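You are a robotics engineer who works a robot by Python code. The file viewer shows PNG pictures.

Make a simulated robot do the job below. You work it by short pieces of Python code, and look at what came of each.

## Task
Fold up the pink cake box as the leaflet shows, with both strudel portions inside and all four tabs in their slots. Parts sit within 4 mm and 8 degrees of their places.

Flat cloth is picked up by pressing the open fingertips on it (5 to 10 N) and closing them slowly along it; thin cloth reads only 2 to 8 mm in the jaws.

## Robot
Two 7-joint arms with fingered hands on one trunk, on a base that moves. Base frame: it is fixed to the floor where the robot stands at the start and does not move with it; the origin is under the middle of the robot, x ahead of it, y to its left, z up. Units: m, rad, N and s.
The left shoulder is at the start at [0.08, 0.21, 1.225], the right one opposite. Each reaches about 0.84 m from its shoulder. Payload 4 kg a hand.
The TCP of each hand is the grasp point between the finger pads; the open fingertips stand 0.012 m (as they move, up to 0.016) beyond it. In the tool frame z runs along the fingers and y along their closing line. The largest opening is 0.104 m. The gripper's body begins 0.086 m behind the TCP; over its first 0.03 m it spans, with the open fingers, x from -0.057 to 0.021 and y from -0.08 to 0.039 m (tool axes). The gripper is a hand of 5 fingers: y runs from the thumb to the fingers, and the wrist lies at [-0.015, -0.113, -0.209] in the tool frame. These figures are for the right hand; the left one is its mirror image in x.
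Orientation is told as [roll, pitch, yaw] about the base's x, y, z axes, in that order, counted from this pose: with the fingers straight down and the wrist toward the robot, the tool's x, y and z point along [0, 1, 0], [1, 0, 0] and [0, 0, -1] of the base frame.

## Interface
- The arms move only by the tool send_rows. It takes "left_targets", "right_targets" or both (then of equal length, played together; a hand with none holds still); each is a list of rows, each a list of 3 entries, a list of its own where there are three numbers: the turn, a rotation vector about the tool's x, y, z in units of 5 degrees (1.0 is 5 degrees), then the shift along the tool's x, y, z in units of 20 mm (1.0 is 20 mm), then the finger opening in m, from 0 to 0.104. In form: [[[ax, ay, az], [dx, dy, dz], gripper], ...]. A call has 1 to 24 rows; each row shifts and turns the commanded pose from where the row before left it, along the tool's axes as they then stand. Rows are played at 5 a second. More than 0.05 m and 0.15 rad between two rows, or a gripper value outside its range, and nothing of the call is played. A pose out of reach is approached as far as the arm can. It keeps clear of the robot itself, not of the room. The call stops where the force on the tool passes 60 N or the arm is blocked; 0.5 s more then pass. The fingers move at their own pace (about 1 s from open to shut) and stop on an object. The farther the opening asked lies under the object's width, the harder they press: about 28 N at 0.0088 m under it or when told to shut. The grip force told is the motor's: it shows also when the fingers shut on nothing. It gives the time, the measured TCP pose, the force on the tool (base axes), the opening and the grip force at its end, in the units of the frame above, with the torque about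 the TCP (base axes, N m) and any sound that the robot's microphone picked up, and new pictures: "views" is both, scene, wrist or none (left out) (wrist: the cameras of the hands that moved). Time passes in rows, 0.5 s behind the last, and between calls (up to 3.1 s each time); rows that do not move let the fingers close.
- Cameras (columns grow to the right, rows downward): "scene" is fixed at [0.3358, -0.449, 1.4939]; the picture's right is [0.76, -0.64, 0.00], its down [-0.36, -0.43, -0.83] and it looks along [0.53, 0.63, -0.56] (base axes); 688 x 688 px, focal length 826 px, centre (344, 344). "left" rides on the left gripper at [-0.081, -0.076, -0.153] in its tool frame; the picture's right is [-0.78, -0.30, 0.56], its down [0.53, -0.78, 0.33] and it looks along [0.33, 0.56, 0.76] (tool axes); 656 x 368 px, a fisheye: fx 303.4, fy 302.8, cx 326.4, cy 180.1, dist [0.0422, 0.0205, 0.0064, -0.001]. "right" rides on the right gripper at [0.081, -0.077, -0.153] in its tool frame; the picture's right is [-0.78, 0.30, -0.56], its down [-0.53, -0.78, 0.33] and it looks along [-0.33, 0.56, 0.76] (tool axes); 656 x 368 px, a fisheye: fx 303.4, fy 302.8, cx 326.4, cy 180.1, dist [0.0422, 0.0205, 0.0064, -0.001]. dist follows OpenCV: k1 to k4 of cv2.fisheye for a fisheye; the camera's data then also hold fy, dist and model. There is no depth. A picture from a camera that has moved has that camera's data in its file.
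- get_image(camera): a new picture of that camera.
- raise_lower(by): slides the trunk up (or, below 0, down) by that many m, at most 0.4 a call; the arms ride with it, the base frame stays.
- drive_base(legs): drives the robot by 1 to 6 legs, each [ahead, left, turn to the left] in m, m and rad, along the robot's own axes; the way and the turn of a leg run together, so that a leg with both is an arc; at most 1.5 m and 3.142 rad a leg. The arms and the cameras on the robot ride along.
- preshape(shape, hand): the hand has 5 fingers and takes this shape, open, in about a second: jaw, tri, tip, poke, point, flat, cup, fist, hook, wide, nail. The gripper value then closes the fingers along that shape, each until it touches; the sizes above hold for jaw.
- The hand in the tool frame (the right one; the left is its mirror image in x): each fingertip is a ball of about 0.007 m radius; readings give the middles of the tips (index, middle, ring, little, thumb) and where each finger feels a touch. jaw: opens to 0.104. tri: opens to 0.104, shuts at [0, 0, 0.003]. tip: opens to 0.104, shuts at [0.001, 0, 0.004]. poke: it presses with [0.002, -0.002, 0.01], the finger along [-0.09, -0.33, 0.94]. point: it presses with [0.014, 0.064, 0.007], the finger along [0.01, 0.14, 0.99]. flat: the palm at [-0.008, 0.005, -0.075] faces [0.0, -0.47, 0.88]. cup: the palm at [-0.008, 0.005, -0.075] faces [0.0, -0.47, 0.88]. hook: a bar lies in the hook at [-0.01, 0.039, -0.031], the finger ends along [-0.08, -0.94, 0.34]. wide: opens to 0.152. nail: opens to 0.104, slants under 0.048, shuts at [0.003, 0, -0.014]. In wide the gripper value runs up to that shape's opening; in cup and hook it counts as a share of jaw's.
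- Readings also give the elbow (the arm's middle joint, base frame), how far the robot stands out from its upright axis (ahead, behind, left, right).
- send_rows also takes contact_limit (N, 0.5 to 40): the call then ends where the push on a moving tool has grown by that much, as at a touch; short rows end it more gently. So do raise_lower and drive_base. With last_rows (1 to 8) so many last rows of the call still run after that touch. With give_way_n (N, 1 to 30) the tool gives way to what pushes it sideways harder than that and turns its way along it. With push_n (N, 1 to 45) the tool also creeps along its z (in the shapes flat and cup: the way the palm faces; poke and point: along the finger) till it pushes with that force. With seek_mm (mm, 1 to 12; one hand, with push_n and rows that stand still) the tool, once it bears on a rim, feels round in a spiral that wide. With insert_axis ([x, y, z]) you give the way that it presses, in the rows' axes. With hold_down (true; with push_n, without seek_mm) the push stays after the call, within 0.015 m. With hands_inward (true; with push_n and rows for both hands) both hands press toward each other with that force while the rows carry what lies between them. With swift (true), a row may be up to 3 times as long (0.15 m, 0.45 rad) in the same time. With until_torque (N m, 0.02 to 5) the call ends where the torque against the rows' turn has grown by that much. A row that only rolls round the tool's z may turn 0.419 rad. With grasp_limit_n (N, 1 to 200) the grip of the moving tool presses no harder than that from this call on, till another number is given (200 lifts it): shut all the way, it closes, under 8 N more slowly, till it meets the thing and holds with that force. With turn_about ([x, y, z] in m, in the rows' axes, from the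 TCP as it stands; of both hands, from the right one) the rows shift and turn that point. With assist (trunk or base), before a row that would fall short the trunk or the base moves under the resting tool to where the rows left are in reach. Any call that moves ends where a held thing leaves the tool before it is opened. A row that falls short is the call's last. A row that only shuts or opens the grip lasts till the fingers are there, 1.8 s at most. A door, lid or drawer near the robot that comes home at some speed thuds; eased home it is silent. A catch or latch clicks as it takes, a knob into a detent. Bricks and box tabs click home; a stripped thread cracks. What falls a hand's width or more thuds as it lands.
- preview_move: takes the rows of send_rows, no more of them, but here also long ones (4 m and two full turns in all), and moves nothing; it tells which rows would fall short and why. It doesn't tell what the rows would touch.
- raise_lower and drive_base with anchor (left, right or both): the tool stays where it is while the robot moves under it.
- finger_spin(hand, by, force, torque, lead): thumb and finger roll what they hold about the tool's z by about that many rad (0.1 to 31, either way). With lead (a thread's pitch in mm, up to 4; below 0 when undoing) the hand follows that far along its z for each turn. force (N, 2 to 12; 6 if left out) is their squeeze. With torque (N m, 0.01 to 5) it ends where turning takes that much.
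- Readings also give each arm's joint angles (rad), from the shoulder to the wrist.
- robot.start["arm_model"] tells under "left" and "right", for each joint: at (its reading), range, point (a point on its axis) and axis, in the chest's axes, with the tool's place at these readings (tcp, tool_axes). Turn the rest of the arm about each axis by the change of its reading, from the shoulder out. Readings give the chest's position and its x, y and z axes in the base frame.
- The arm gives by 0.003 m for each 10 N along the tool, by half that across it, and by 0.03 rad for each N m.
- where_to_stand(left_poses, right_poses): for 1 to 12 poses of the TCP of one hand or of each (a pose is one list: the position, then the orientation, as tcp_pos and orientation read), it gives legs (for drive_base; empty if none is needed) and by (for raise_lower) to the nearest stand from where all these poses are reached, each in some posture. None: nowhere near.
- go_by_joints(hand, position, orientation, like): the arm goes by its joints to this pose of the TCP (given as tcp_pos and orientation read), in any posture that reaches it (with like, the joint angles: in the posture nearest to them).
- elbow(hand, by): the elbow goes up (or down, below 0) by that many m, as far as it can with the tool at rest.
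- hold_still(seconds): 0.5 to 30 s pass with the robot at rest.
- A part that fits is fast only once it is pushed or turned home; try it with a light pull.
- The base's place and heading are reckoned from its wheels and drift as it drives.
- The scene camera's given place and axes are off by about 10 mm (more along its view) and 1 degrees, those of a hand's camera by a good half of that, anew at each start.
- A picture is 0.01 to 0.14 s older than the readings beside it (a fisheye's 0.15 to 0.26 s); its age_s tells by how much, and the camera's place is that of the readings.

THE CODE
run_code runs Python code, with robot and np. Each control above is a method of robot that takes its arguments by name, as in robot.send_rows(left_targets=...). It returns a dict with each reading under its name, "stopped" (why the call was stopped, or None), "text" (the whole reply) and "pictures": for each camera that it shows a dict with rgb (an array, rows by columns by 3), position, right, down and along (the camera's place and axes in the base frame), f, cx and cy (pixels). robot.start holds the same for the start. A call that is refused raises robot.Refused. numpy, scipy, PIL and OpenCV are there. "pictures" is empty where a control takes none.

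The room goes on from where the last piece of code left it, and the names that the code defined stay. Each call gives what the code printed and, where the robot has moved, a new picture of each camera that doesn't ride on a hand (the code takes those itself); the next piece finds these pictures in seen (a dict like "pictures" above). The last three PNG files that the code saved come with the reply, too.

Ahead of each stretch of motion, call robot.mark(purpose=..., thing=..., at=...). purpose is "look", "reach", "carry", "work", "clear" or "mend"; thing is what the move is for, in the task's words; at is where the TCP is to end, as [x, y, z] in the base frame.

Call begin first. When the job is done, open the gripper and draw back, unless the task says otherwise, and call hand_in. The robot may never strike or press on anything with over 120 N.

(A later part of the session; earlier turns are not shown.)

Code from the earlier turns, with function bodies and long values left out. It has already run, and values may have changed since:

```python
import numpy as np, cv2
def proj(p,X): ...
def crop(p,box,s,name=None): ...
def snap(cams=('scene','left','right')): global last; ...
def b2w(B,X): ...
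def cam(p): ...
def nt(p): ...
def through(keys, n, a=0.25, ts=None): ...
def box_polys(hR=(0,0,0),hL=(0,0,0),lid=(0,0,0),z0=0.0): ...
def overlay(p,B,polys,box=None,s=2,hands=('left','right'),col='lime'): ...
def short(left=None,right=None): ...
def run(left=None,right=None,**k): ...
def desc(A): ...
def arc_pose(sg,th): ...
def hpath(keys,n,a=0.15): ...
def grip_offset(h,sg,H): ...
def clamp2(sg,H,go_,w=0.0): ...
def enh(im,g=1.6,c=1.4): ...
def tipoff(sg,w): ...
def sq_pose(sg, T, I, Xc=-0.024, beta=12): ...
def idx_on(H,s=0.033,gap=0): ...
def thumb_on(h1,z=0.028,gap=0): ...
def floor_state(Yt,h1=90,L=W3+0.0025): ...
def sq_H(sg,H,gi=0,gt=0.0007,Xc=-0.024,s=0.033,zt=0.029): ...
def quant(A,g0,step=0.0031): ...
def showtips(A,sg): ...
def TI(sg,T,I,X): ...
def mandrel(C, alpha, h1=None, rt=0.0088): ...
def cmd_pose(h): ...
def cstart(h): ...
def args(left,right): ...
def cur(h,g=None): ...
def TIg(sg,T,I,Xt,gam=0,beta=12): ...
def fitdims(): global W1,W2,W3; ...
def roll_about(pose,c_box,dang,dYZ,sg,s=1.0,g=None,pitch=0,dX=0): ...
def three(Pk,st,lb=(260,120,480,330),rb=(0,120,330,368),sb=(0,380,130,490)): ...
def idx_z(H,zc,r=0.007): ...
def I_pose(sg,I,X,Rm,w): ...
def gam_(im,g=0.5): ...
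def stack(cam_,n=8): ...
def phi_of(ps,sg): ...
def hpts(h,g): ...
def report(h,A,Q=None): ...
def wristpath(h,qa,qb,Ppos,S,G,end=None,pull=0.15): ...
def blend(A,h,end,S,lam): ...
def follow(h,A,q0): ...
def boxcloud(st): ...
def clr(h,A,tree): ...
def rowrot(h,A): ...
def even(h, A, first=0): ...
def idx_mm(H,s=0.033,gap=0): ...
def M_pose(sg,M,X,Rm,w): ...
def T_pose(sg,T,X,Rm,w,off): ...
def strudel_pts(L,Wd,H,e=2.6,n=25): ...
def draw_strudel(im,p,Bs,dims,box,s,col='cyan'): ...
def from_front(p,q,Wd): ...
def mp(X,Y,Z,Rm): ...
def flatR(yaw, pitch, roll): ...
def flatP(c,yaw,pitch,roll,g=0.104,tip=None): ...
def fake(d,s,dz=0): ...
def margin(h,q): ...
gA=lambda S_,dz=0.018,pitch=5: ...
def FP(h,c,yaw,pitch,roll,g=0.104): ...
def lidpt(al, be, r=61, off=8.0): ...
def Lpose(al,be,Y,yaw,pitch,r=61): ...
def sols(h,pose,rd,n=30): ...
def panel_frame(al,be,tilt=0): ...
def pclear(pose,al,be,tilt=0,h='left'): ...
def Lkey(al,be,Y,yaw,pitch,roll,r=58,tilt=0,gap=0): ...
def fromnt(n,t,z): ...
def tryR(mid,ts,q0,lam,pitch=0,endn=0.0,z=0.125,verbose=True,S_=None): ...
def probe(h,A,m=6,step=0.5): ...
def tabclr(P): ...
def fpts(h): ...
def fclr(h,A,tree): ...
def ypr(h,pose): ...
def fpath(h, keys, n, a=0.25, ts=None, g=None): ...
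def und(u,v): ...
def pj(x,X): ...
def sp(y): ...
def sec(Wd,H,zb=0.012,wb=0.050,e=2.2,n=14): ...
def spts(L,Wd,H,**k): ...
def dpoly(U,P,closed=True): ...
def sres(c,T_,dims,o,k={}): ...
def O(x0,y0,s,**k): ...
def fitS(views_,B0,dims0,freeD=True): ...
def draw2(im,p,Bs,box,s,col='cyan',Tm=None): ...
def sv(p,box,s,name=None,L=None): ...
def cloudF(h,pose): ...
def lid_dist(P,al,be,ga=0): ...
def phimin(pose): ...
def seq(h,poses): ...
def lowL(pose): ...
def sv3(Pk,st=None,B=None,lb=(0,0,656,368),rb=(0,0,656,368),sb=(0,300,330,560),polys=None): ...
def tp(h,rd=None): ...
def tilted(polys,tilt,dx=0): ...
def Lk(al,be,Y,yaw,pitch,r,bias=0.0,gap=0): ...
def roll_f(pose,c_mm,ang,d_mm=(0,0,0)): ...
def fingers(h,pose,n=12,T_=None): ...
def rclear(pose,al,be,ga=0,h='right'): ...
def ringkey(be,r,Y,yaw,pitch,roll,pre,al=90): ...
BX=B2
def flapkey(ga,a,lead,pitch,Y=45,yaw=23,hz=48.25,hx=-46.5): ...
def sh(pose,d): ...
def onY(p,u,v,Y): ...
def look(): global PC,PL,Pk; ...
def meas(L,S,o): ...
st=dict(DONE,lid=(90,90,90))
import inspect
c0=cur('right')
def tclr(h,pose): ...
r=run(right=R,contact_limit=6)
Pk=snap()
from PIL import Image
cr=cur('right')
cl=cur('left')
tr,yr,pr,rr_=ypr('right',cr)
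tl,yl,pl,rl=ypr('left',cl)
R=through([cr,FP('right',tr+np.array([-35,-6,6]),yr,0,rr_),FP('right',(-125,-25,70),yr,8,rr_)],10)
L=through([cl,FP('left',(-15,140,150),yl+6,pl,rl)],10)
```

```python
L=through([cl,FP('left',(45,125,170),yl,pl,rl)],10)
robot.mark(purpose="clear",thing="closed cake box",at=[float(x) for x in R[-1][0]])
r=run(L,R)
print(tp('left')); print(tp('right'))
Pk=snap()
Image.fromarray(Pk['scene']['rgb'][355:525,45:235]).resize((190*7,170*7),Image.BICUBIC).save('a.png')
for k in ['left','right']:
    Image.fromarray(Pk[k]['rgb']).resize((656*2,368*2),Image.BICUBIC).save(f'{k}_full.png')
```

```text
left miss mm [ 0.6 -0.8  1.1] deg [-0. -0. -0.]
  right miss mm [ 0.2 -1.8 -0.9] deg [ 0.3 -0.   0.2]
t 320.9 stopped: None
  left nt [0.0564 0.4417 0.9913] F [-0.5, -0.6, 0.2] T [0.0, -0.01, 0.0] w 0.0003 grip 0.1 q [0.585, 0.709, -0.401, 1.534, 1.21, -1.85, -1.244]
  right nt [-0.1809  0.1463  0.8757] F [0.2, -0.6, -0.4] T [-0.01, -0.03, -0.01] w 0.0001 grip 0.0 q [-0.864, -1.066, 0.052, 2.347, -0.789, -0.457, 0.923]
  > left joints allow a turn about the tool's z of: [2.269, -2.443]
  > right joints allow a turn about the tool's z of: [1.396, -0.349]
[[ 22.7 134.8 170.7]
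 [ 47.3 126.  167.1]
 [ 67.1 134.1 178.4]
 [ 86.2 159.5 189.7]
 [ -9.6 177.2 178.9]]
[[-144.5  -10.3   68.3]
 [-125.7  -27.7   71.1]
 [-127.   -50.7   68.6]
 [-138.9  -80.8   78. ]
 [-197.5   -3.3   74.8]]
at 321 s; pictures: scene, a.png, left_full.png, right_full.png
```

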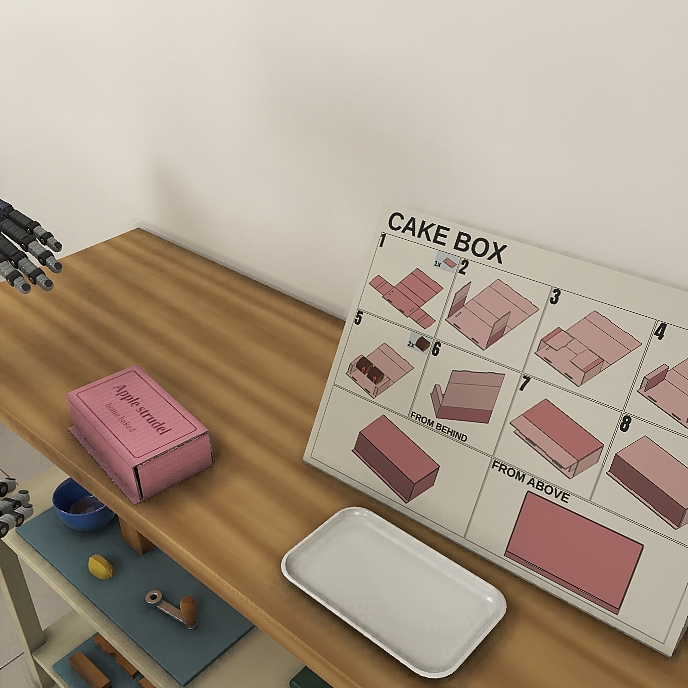

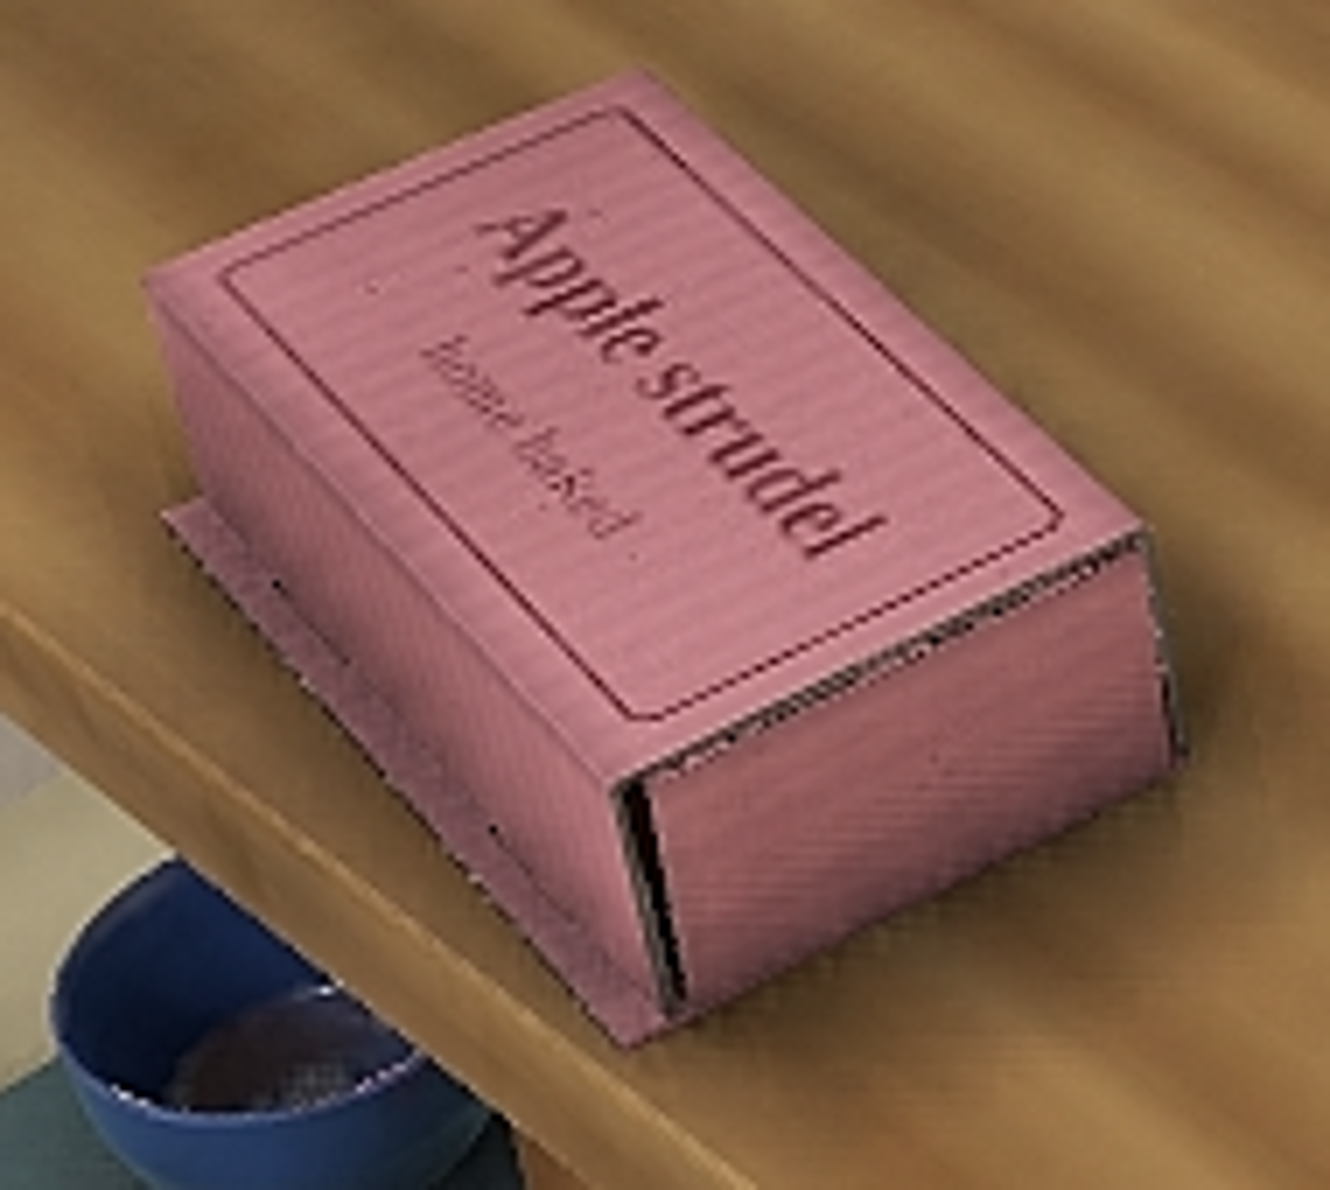

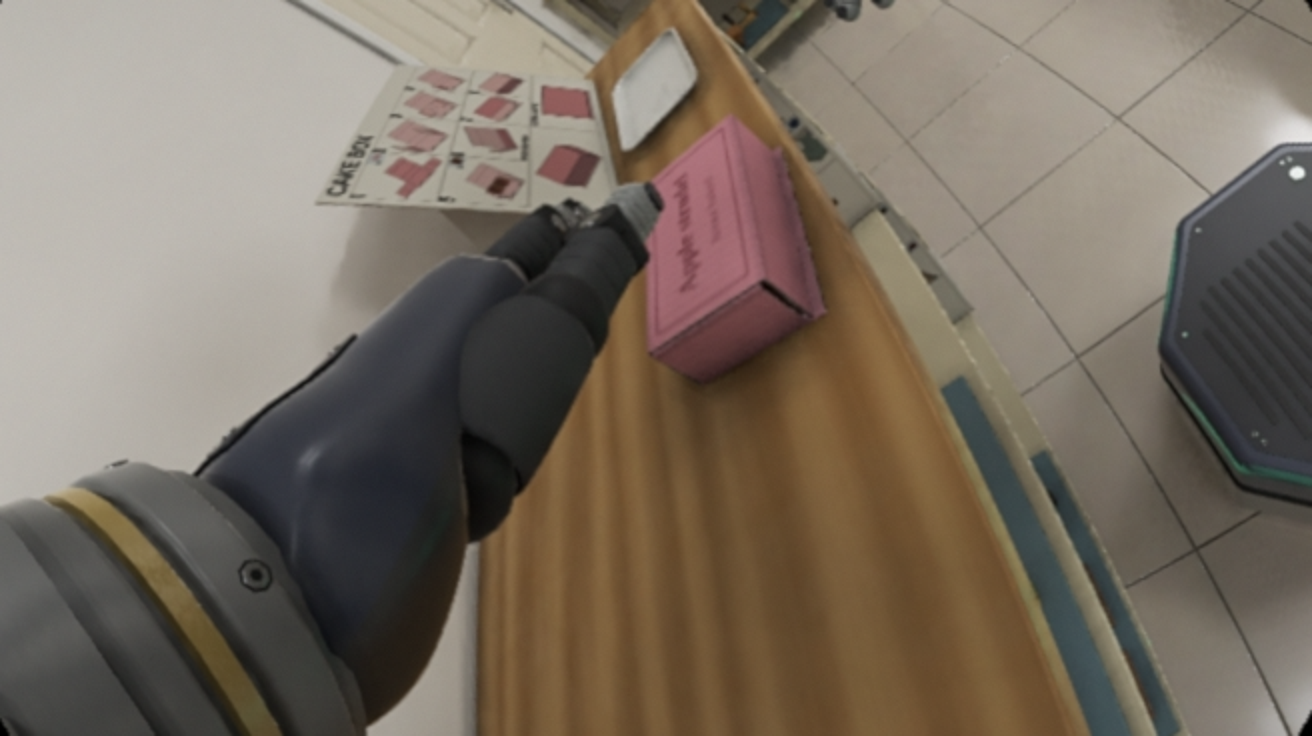

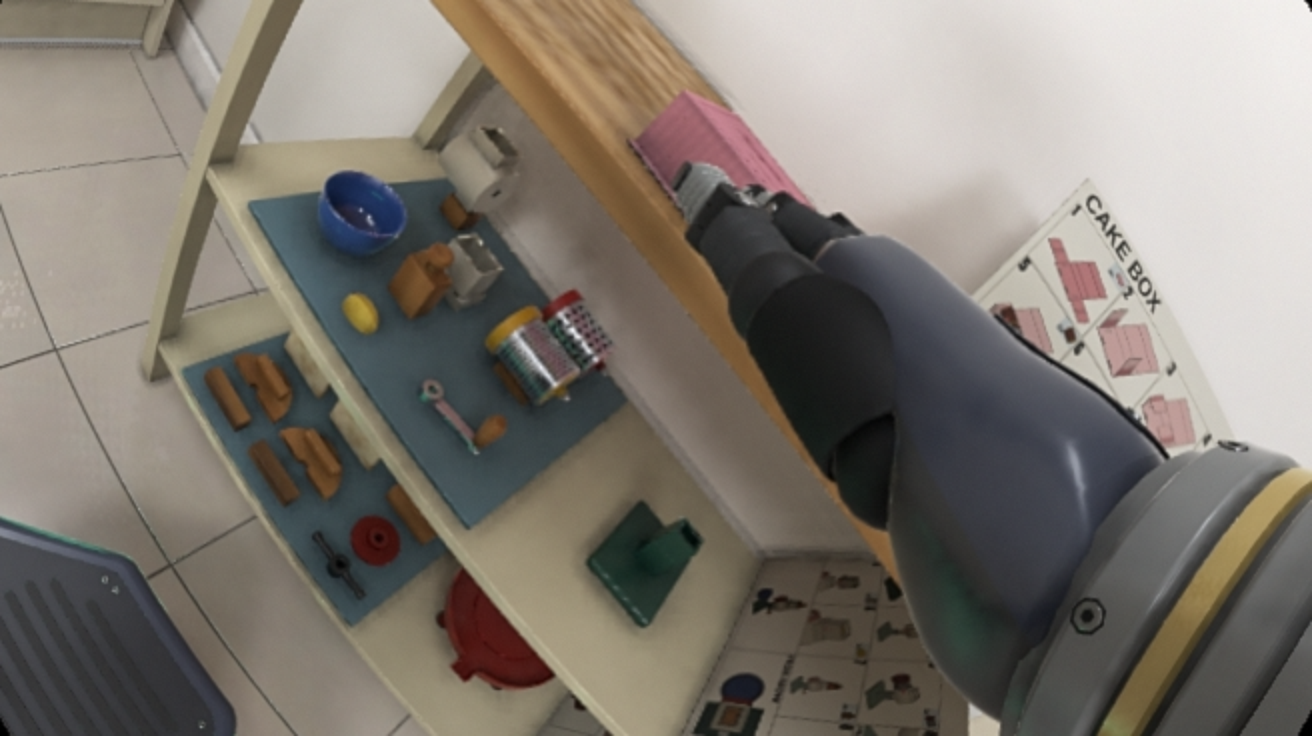

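```python
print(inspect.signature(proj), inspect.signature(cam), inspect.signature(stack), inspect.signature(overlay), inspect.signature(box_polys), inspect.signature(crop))
from scipy.optimize import least_squares
PS=stack('scene',4); PLf=stack('left',4)
C=cam(PS)
uv=np.array([(160,517),(628,1047),(143,277),(612,785),(643,66),(1147,525),(1188,755),(668,1017),(208,497)],float)
uv=np.c_[45+(uv[:,0]+0.5)/7-0.5,355+(uv[:,1]+0.5)/7-0.5]
def model(a,b,g):
    a,b,g=np.radians([a,b,g])
    hb=np.array([46,0.]); tb=hb+48.5*np.array([np.sin(a),np.cos(a)])
    tf=tb+92.5*np.array([-np.cos(b),np.sin(b)]); bf=tf+48.5*np.array([-np.sin(g),-np.cos(g)])
    return np.array([(-55,84,0),(-55,-84,0),(tf[0],84,tf[1]),(tf[0],-84,tf[1]),(tb[0],84,tb[1]),(tb[0],-84,tb[1]),(46,-84,0),(bf[0],-84,bf[1]),(bf[0],84,bf[1])])/1000
def res(x):
    B=np.array([x[0],x[1],BX[2],x[2]])
    return (np.array([proj(C,b2w(B,p)) for p in model(*x[3:6])]).reshape(-1,2)-uv).ravel()
s=least_squares(res,[BX[0]+0.045,BX[1],BX[3]-0.15,0,0,0],x_scale=[1e-3,1e-3,1e-2,1,1,1])
BF=np.array([s.x[0],s.x[1],BX[2],s.x[2]])
print('pose nt',np.round(nt(BF[:3]),4),'yaw vs table',round(np.degrees(BF[3]-BX[3])+3.1,1),'back wall, lid, flap off square (deg)',np.round(s.x[3:],1),'rms px',np.sqrt((s.fun**2).mean()).round(2))
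print(np.round(model(*s.x[3:])*1000,1))
print('lip corners n', [np.round(nt(b2w(BF,np.array(p)/1000))[0],4) for p in [(-55,84,0),(-55,-84,0)]])
overlay(PS,box_polys(BF,st),(45,355,235,525),7).save('a.png')
overlay(PLf,box_polys(BF,st),(305,45,435,205),7).save('b.png')
Image.fromarray(PS['rgb'][200:660,300:688]).resize((388*3,460*3),Image.BICUBIC).save('c.png')
```

```text
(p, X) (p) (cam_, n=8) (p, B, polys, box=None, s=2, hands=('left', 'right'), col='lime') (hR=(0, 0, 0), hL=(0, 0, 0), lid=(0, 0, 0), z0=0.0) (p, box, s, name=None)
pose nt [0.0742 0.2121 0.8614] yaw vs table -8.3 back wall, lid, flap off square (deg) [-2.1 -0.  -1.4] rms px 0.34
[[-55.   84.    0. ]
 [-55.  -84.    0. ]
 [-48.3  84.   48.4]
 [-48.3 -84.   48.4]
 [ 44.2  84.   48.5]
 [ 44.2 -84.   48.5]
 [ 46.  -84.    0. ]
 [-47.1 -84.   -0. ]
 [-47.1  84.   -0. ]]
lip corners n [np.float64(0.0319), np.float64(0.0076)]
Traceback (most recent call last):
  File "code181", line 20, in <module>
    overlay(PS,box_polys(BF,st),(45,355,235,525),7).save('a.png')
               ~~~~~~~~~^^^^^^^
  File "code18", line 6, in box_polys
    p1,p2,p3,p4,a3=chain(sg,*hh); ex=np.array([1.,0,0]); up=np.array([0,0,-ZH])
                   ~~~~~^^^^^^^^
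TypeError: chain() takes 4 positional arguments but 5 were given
at 321 s; pictures: none, as the robot has not moved
```

```python
overlay(PS,BF,box_polys(**st),(45,355,235,525),7,hands=()).save('a.png')
overlay(PLf,BF,box_polys(**st),(305,45,435,205),7,hands=()).save('b.png')
Image.fromarray(np.clip(PS['rgb'],0,255).astype(np.uint8)[200:660,300:688]).resize((388*3,460*3),Image.BICUBIC).save('c.png')
```

```text
at 321 s; pictures: a.png, b.png, c.png
```

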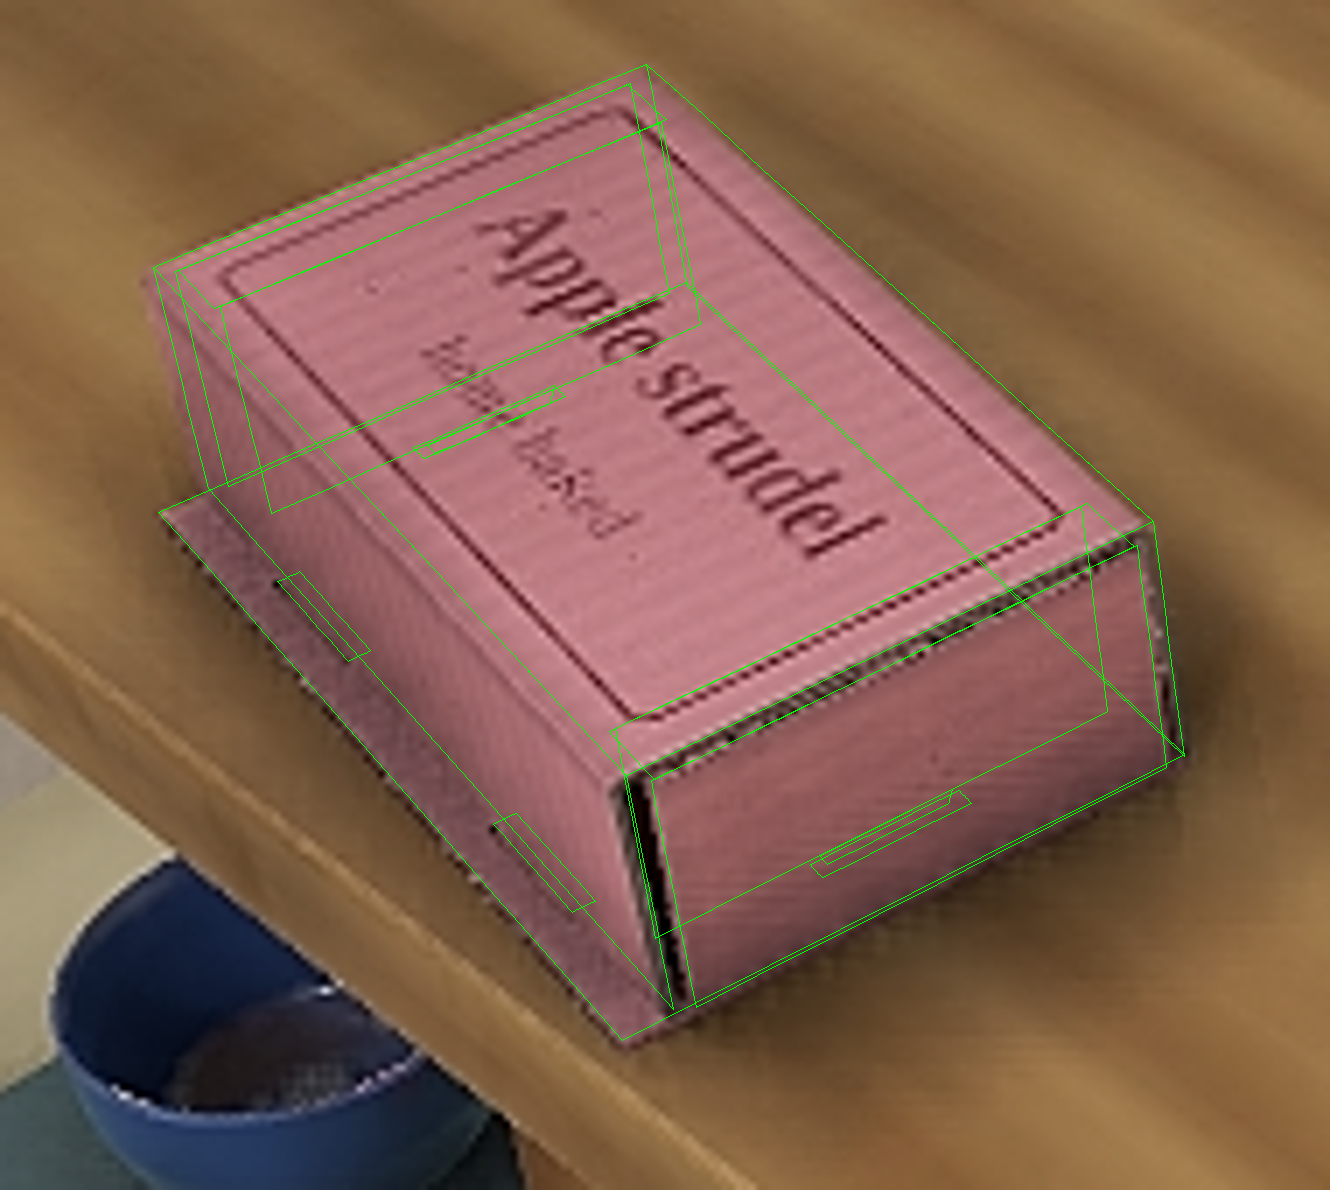

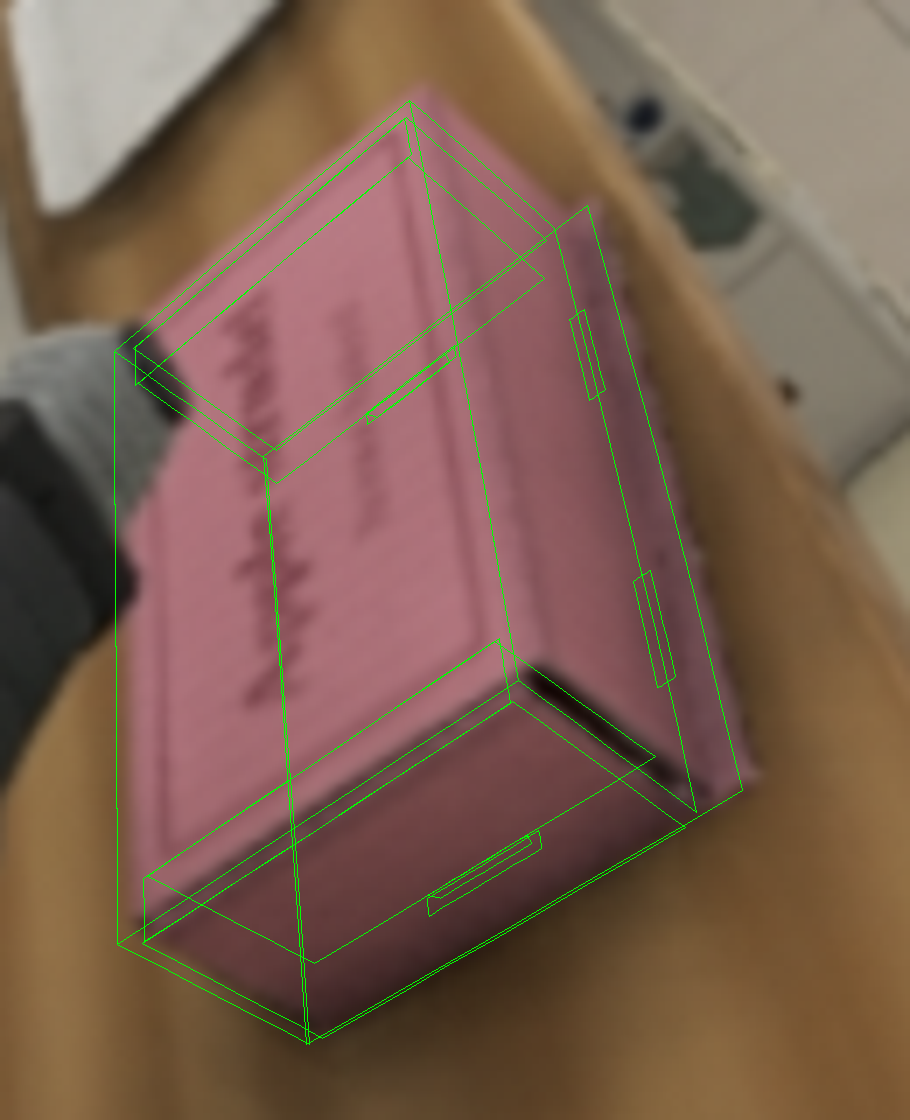

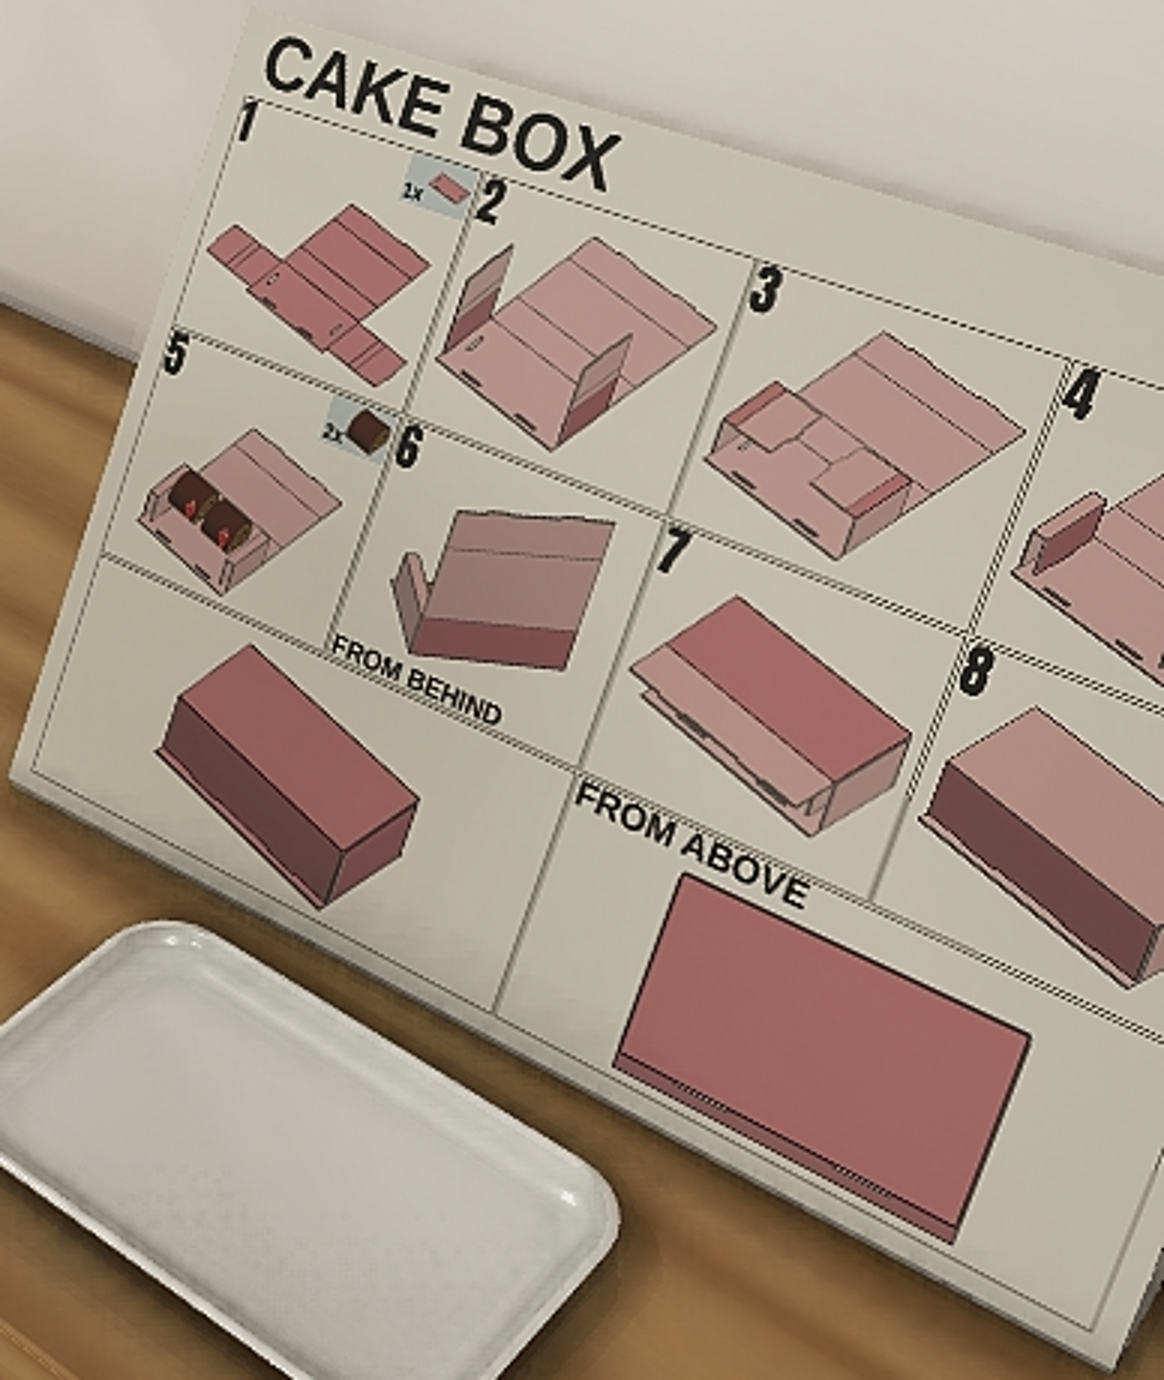

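Request:
hand_in()

```text
Handed in.
```

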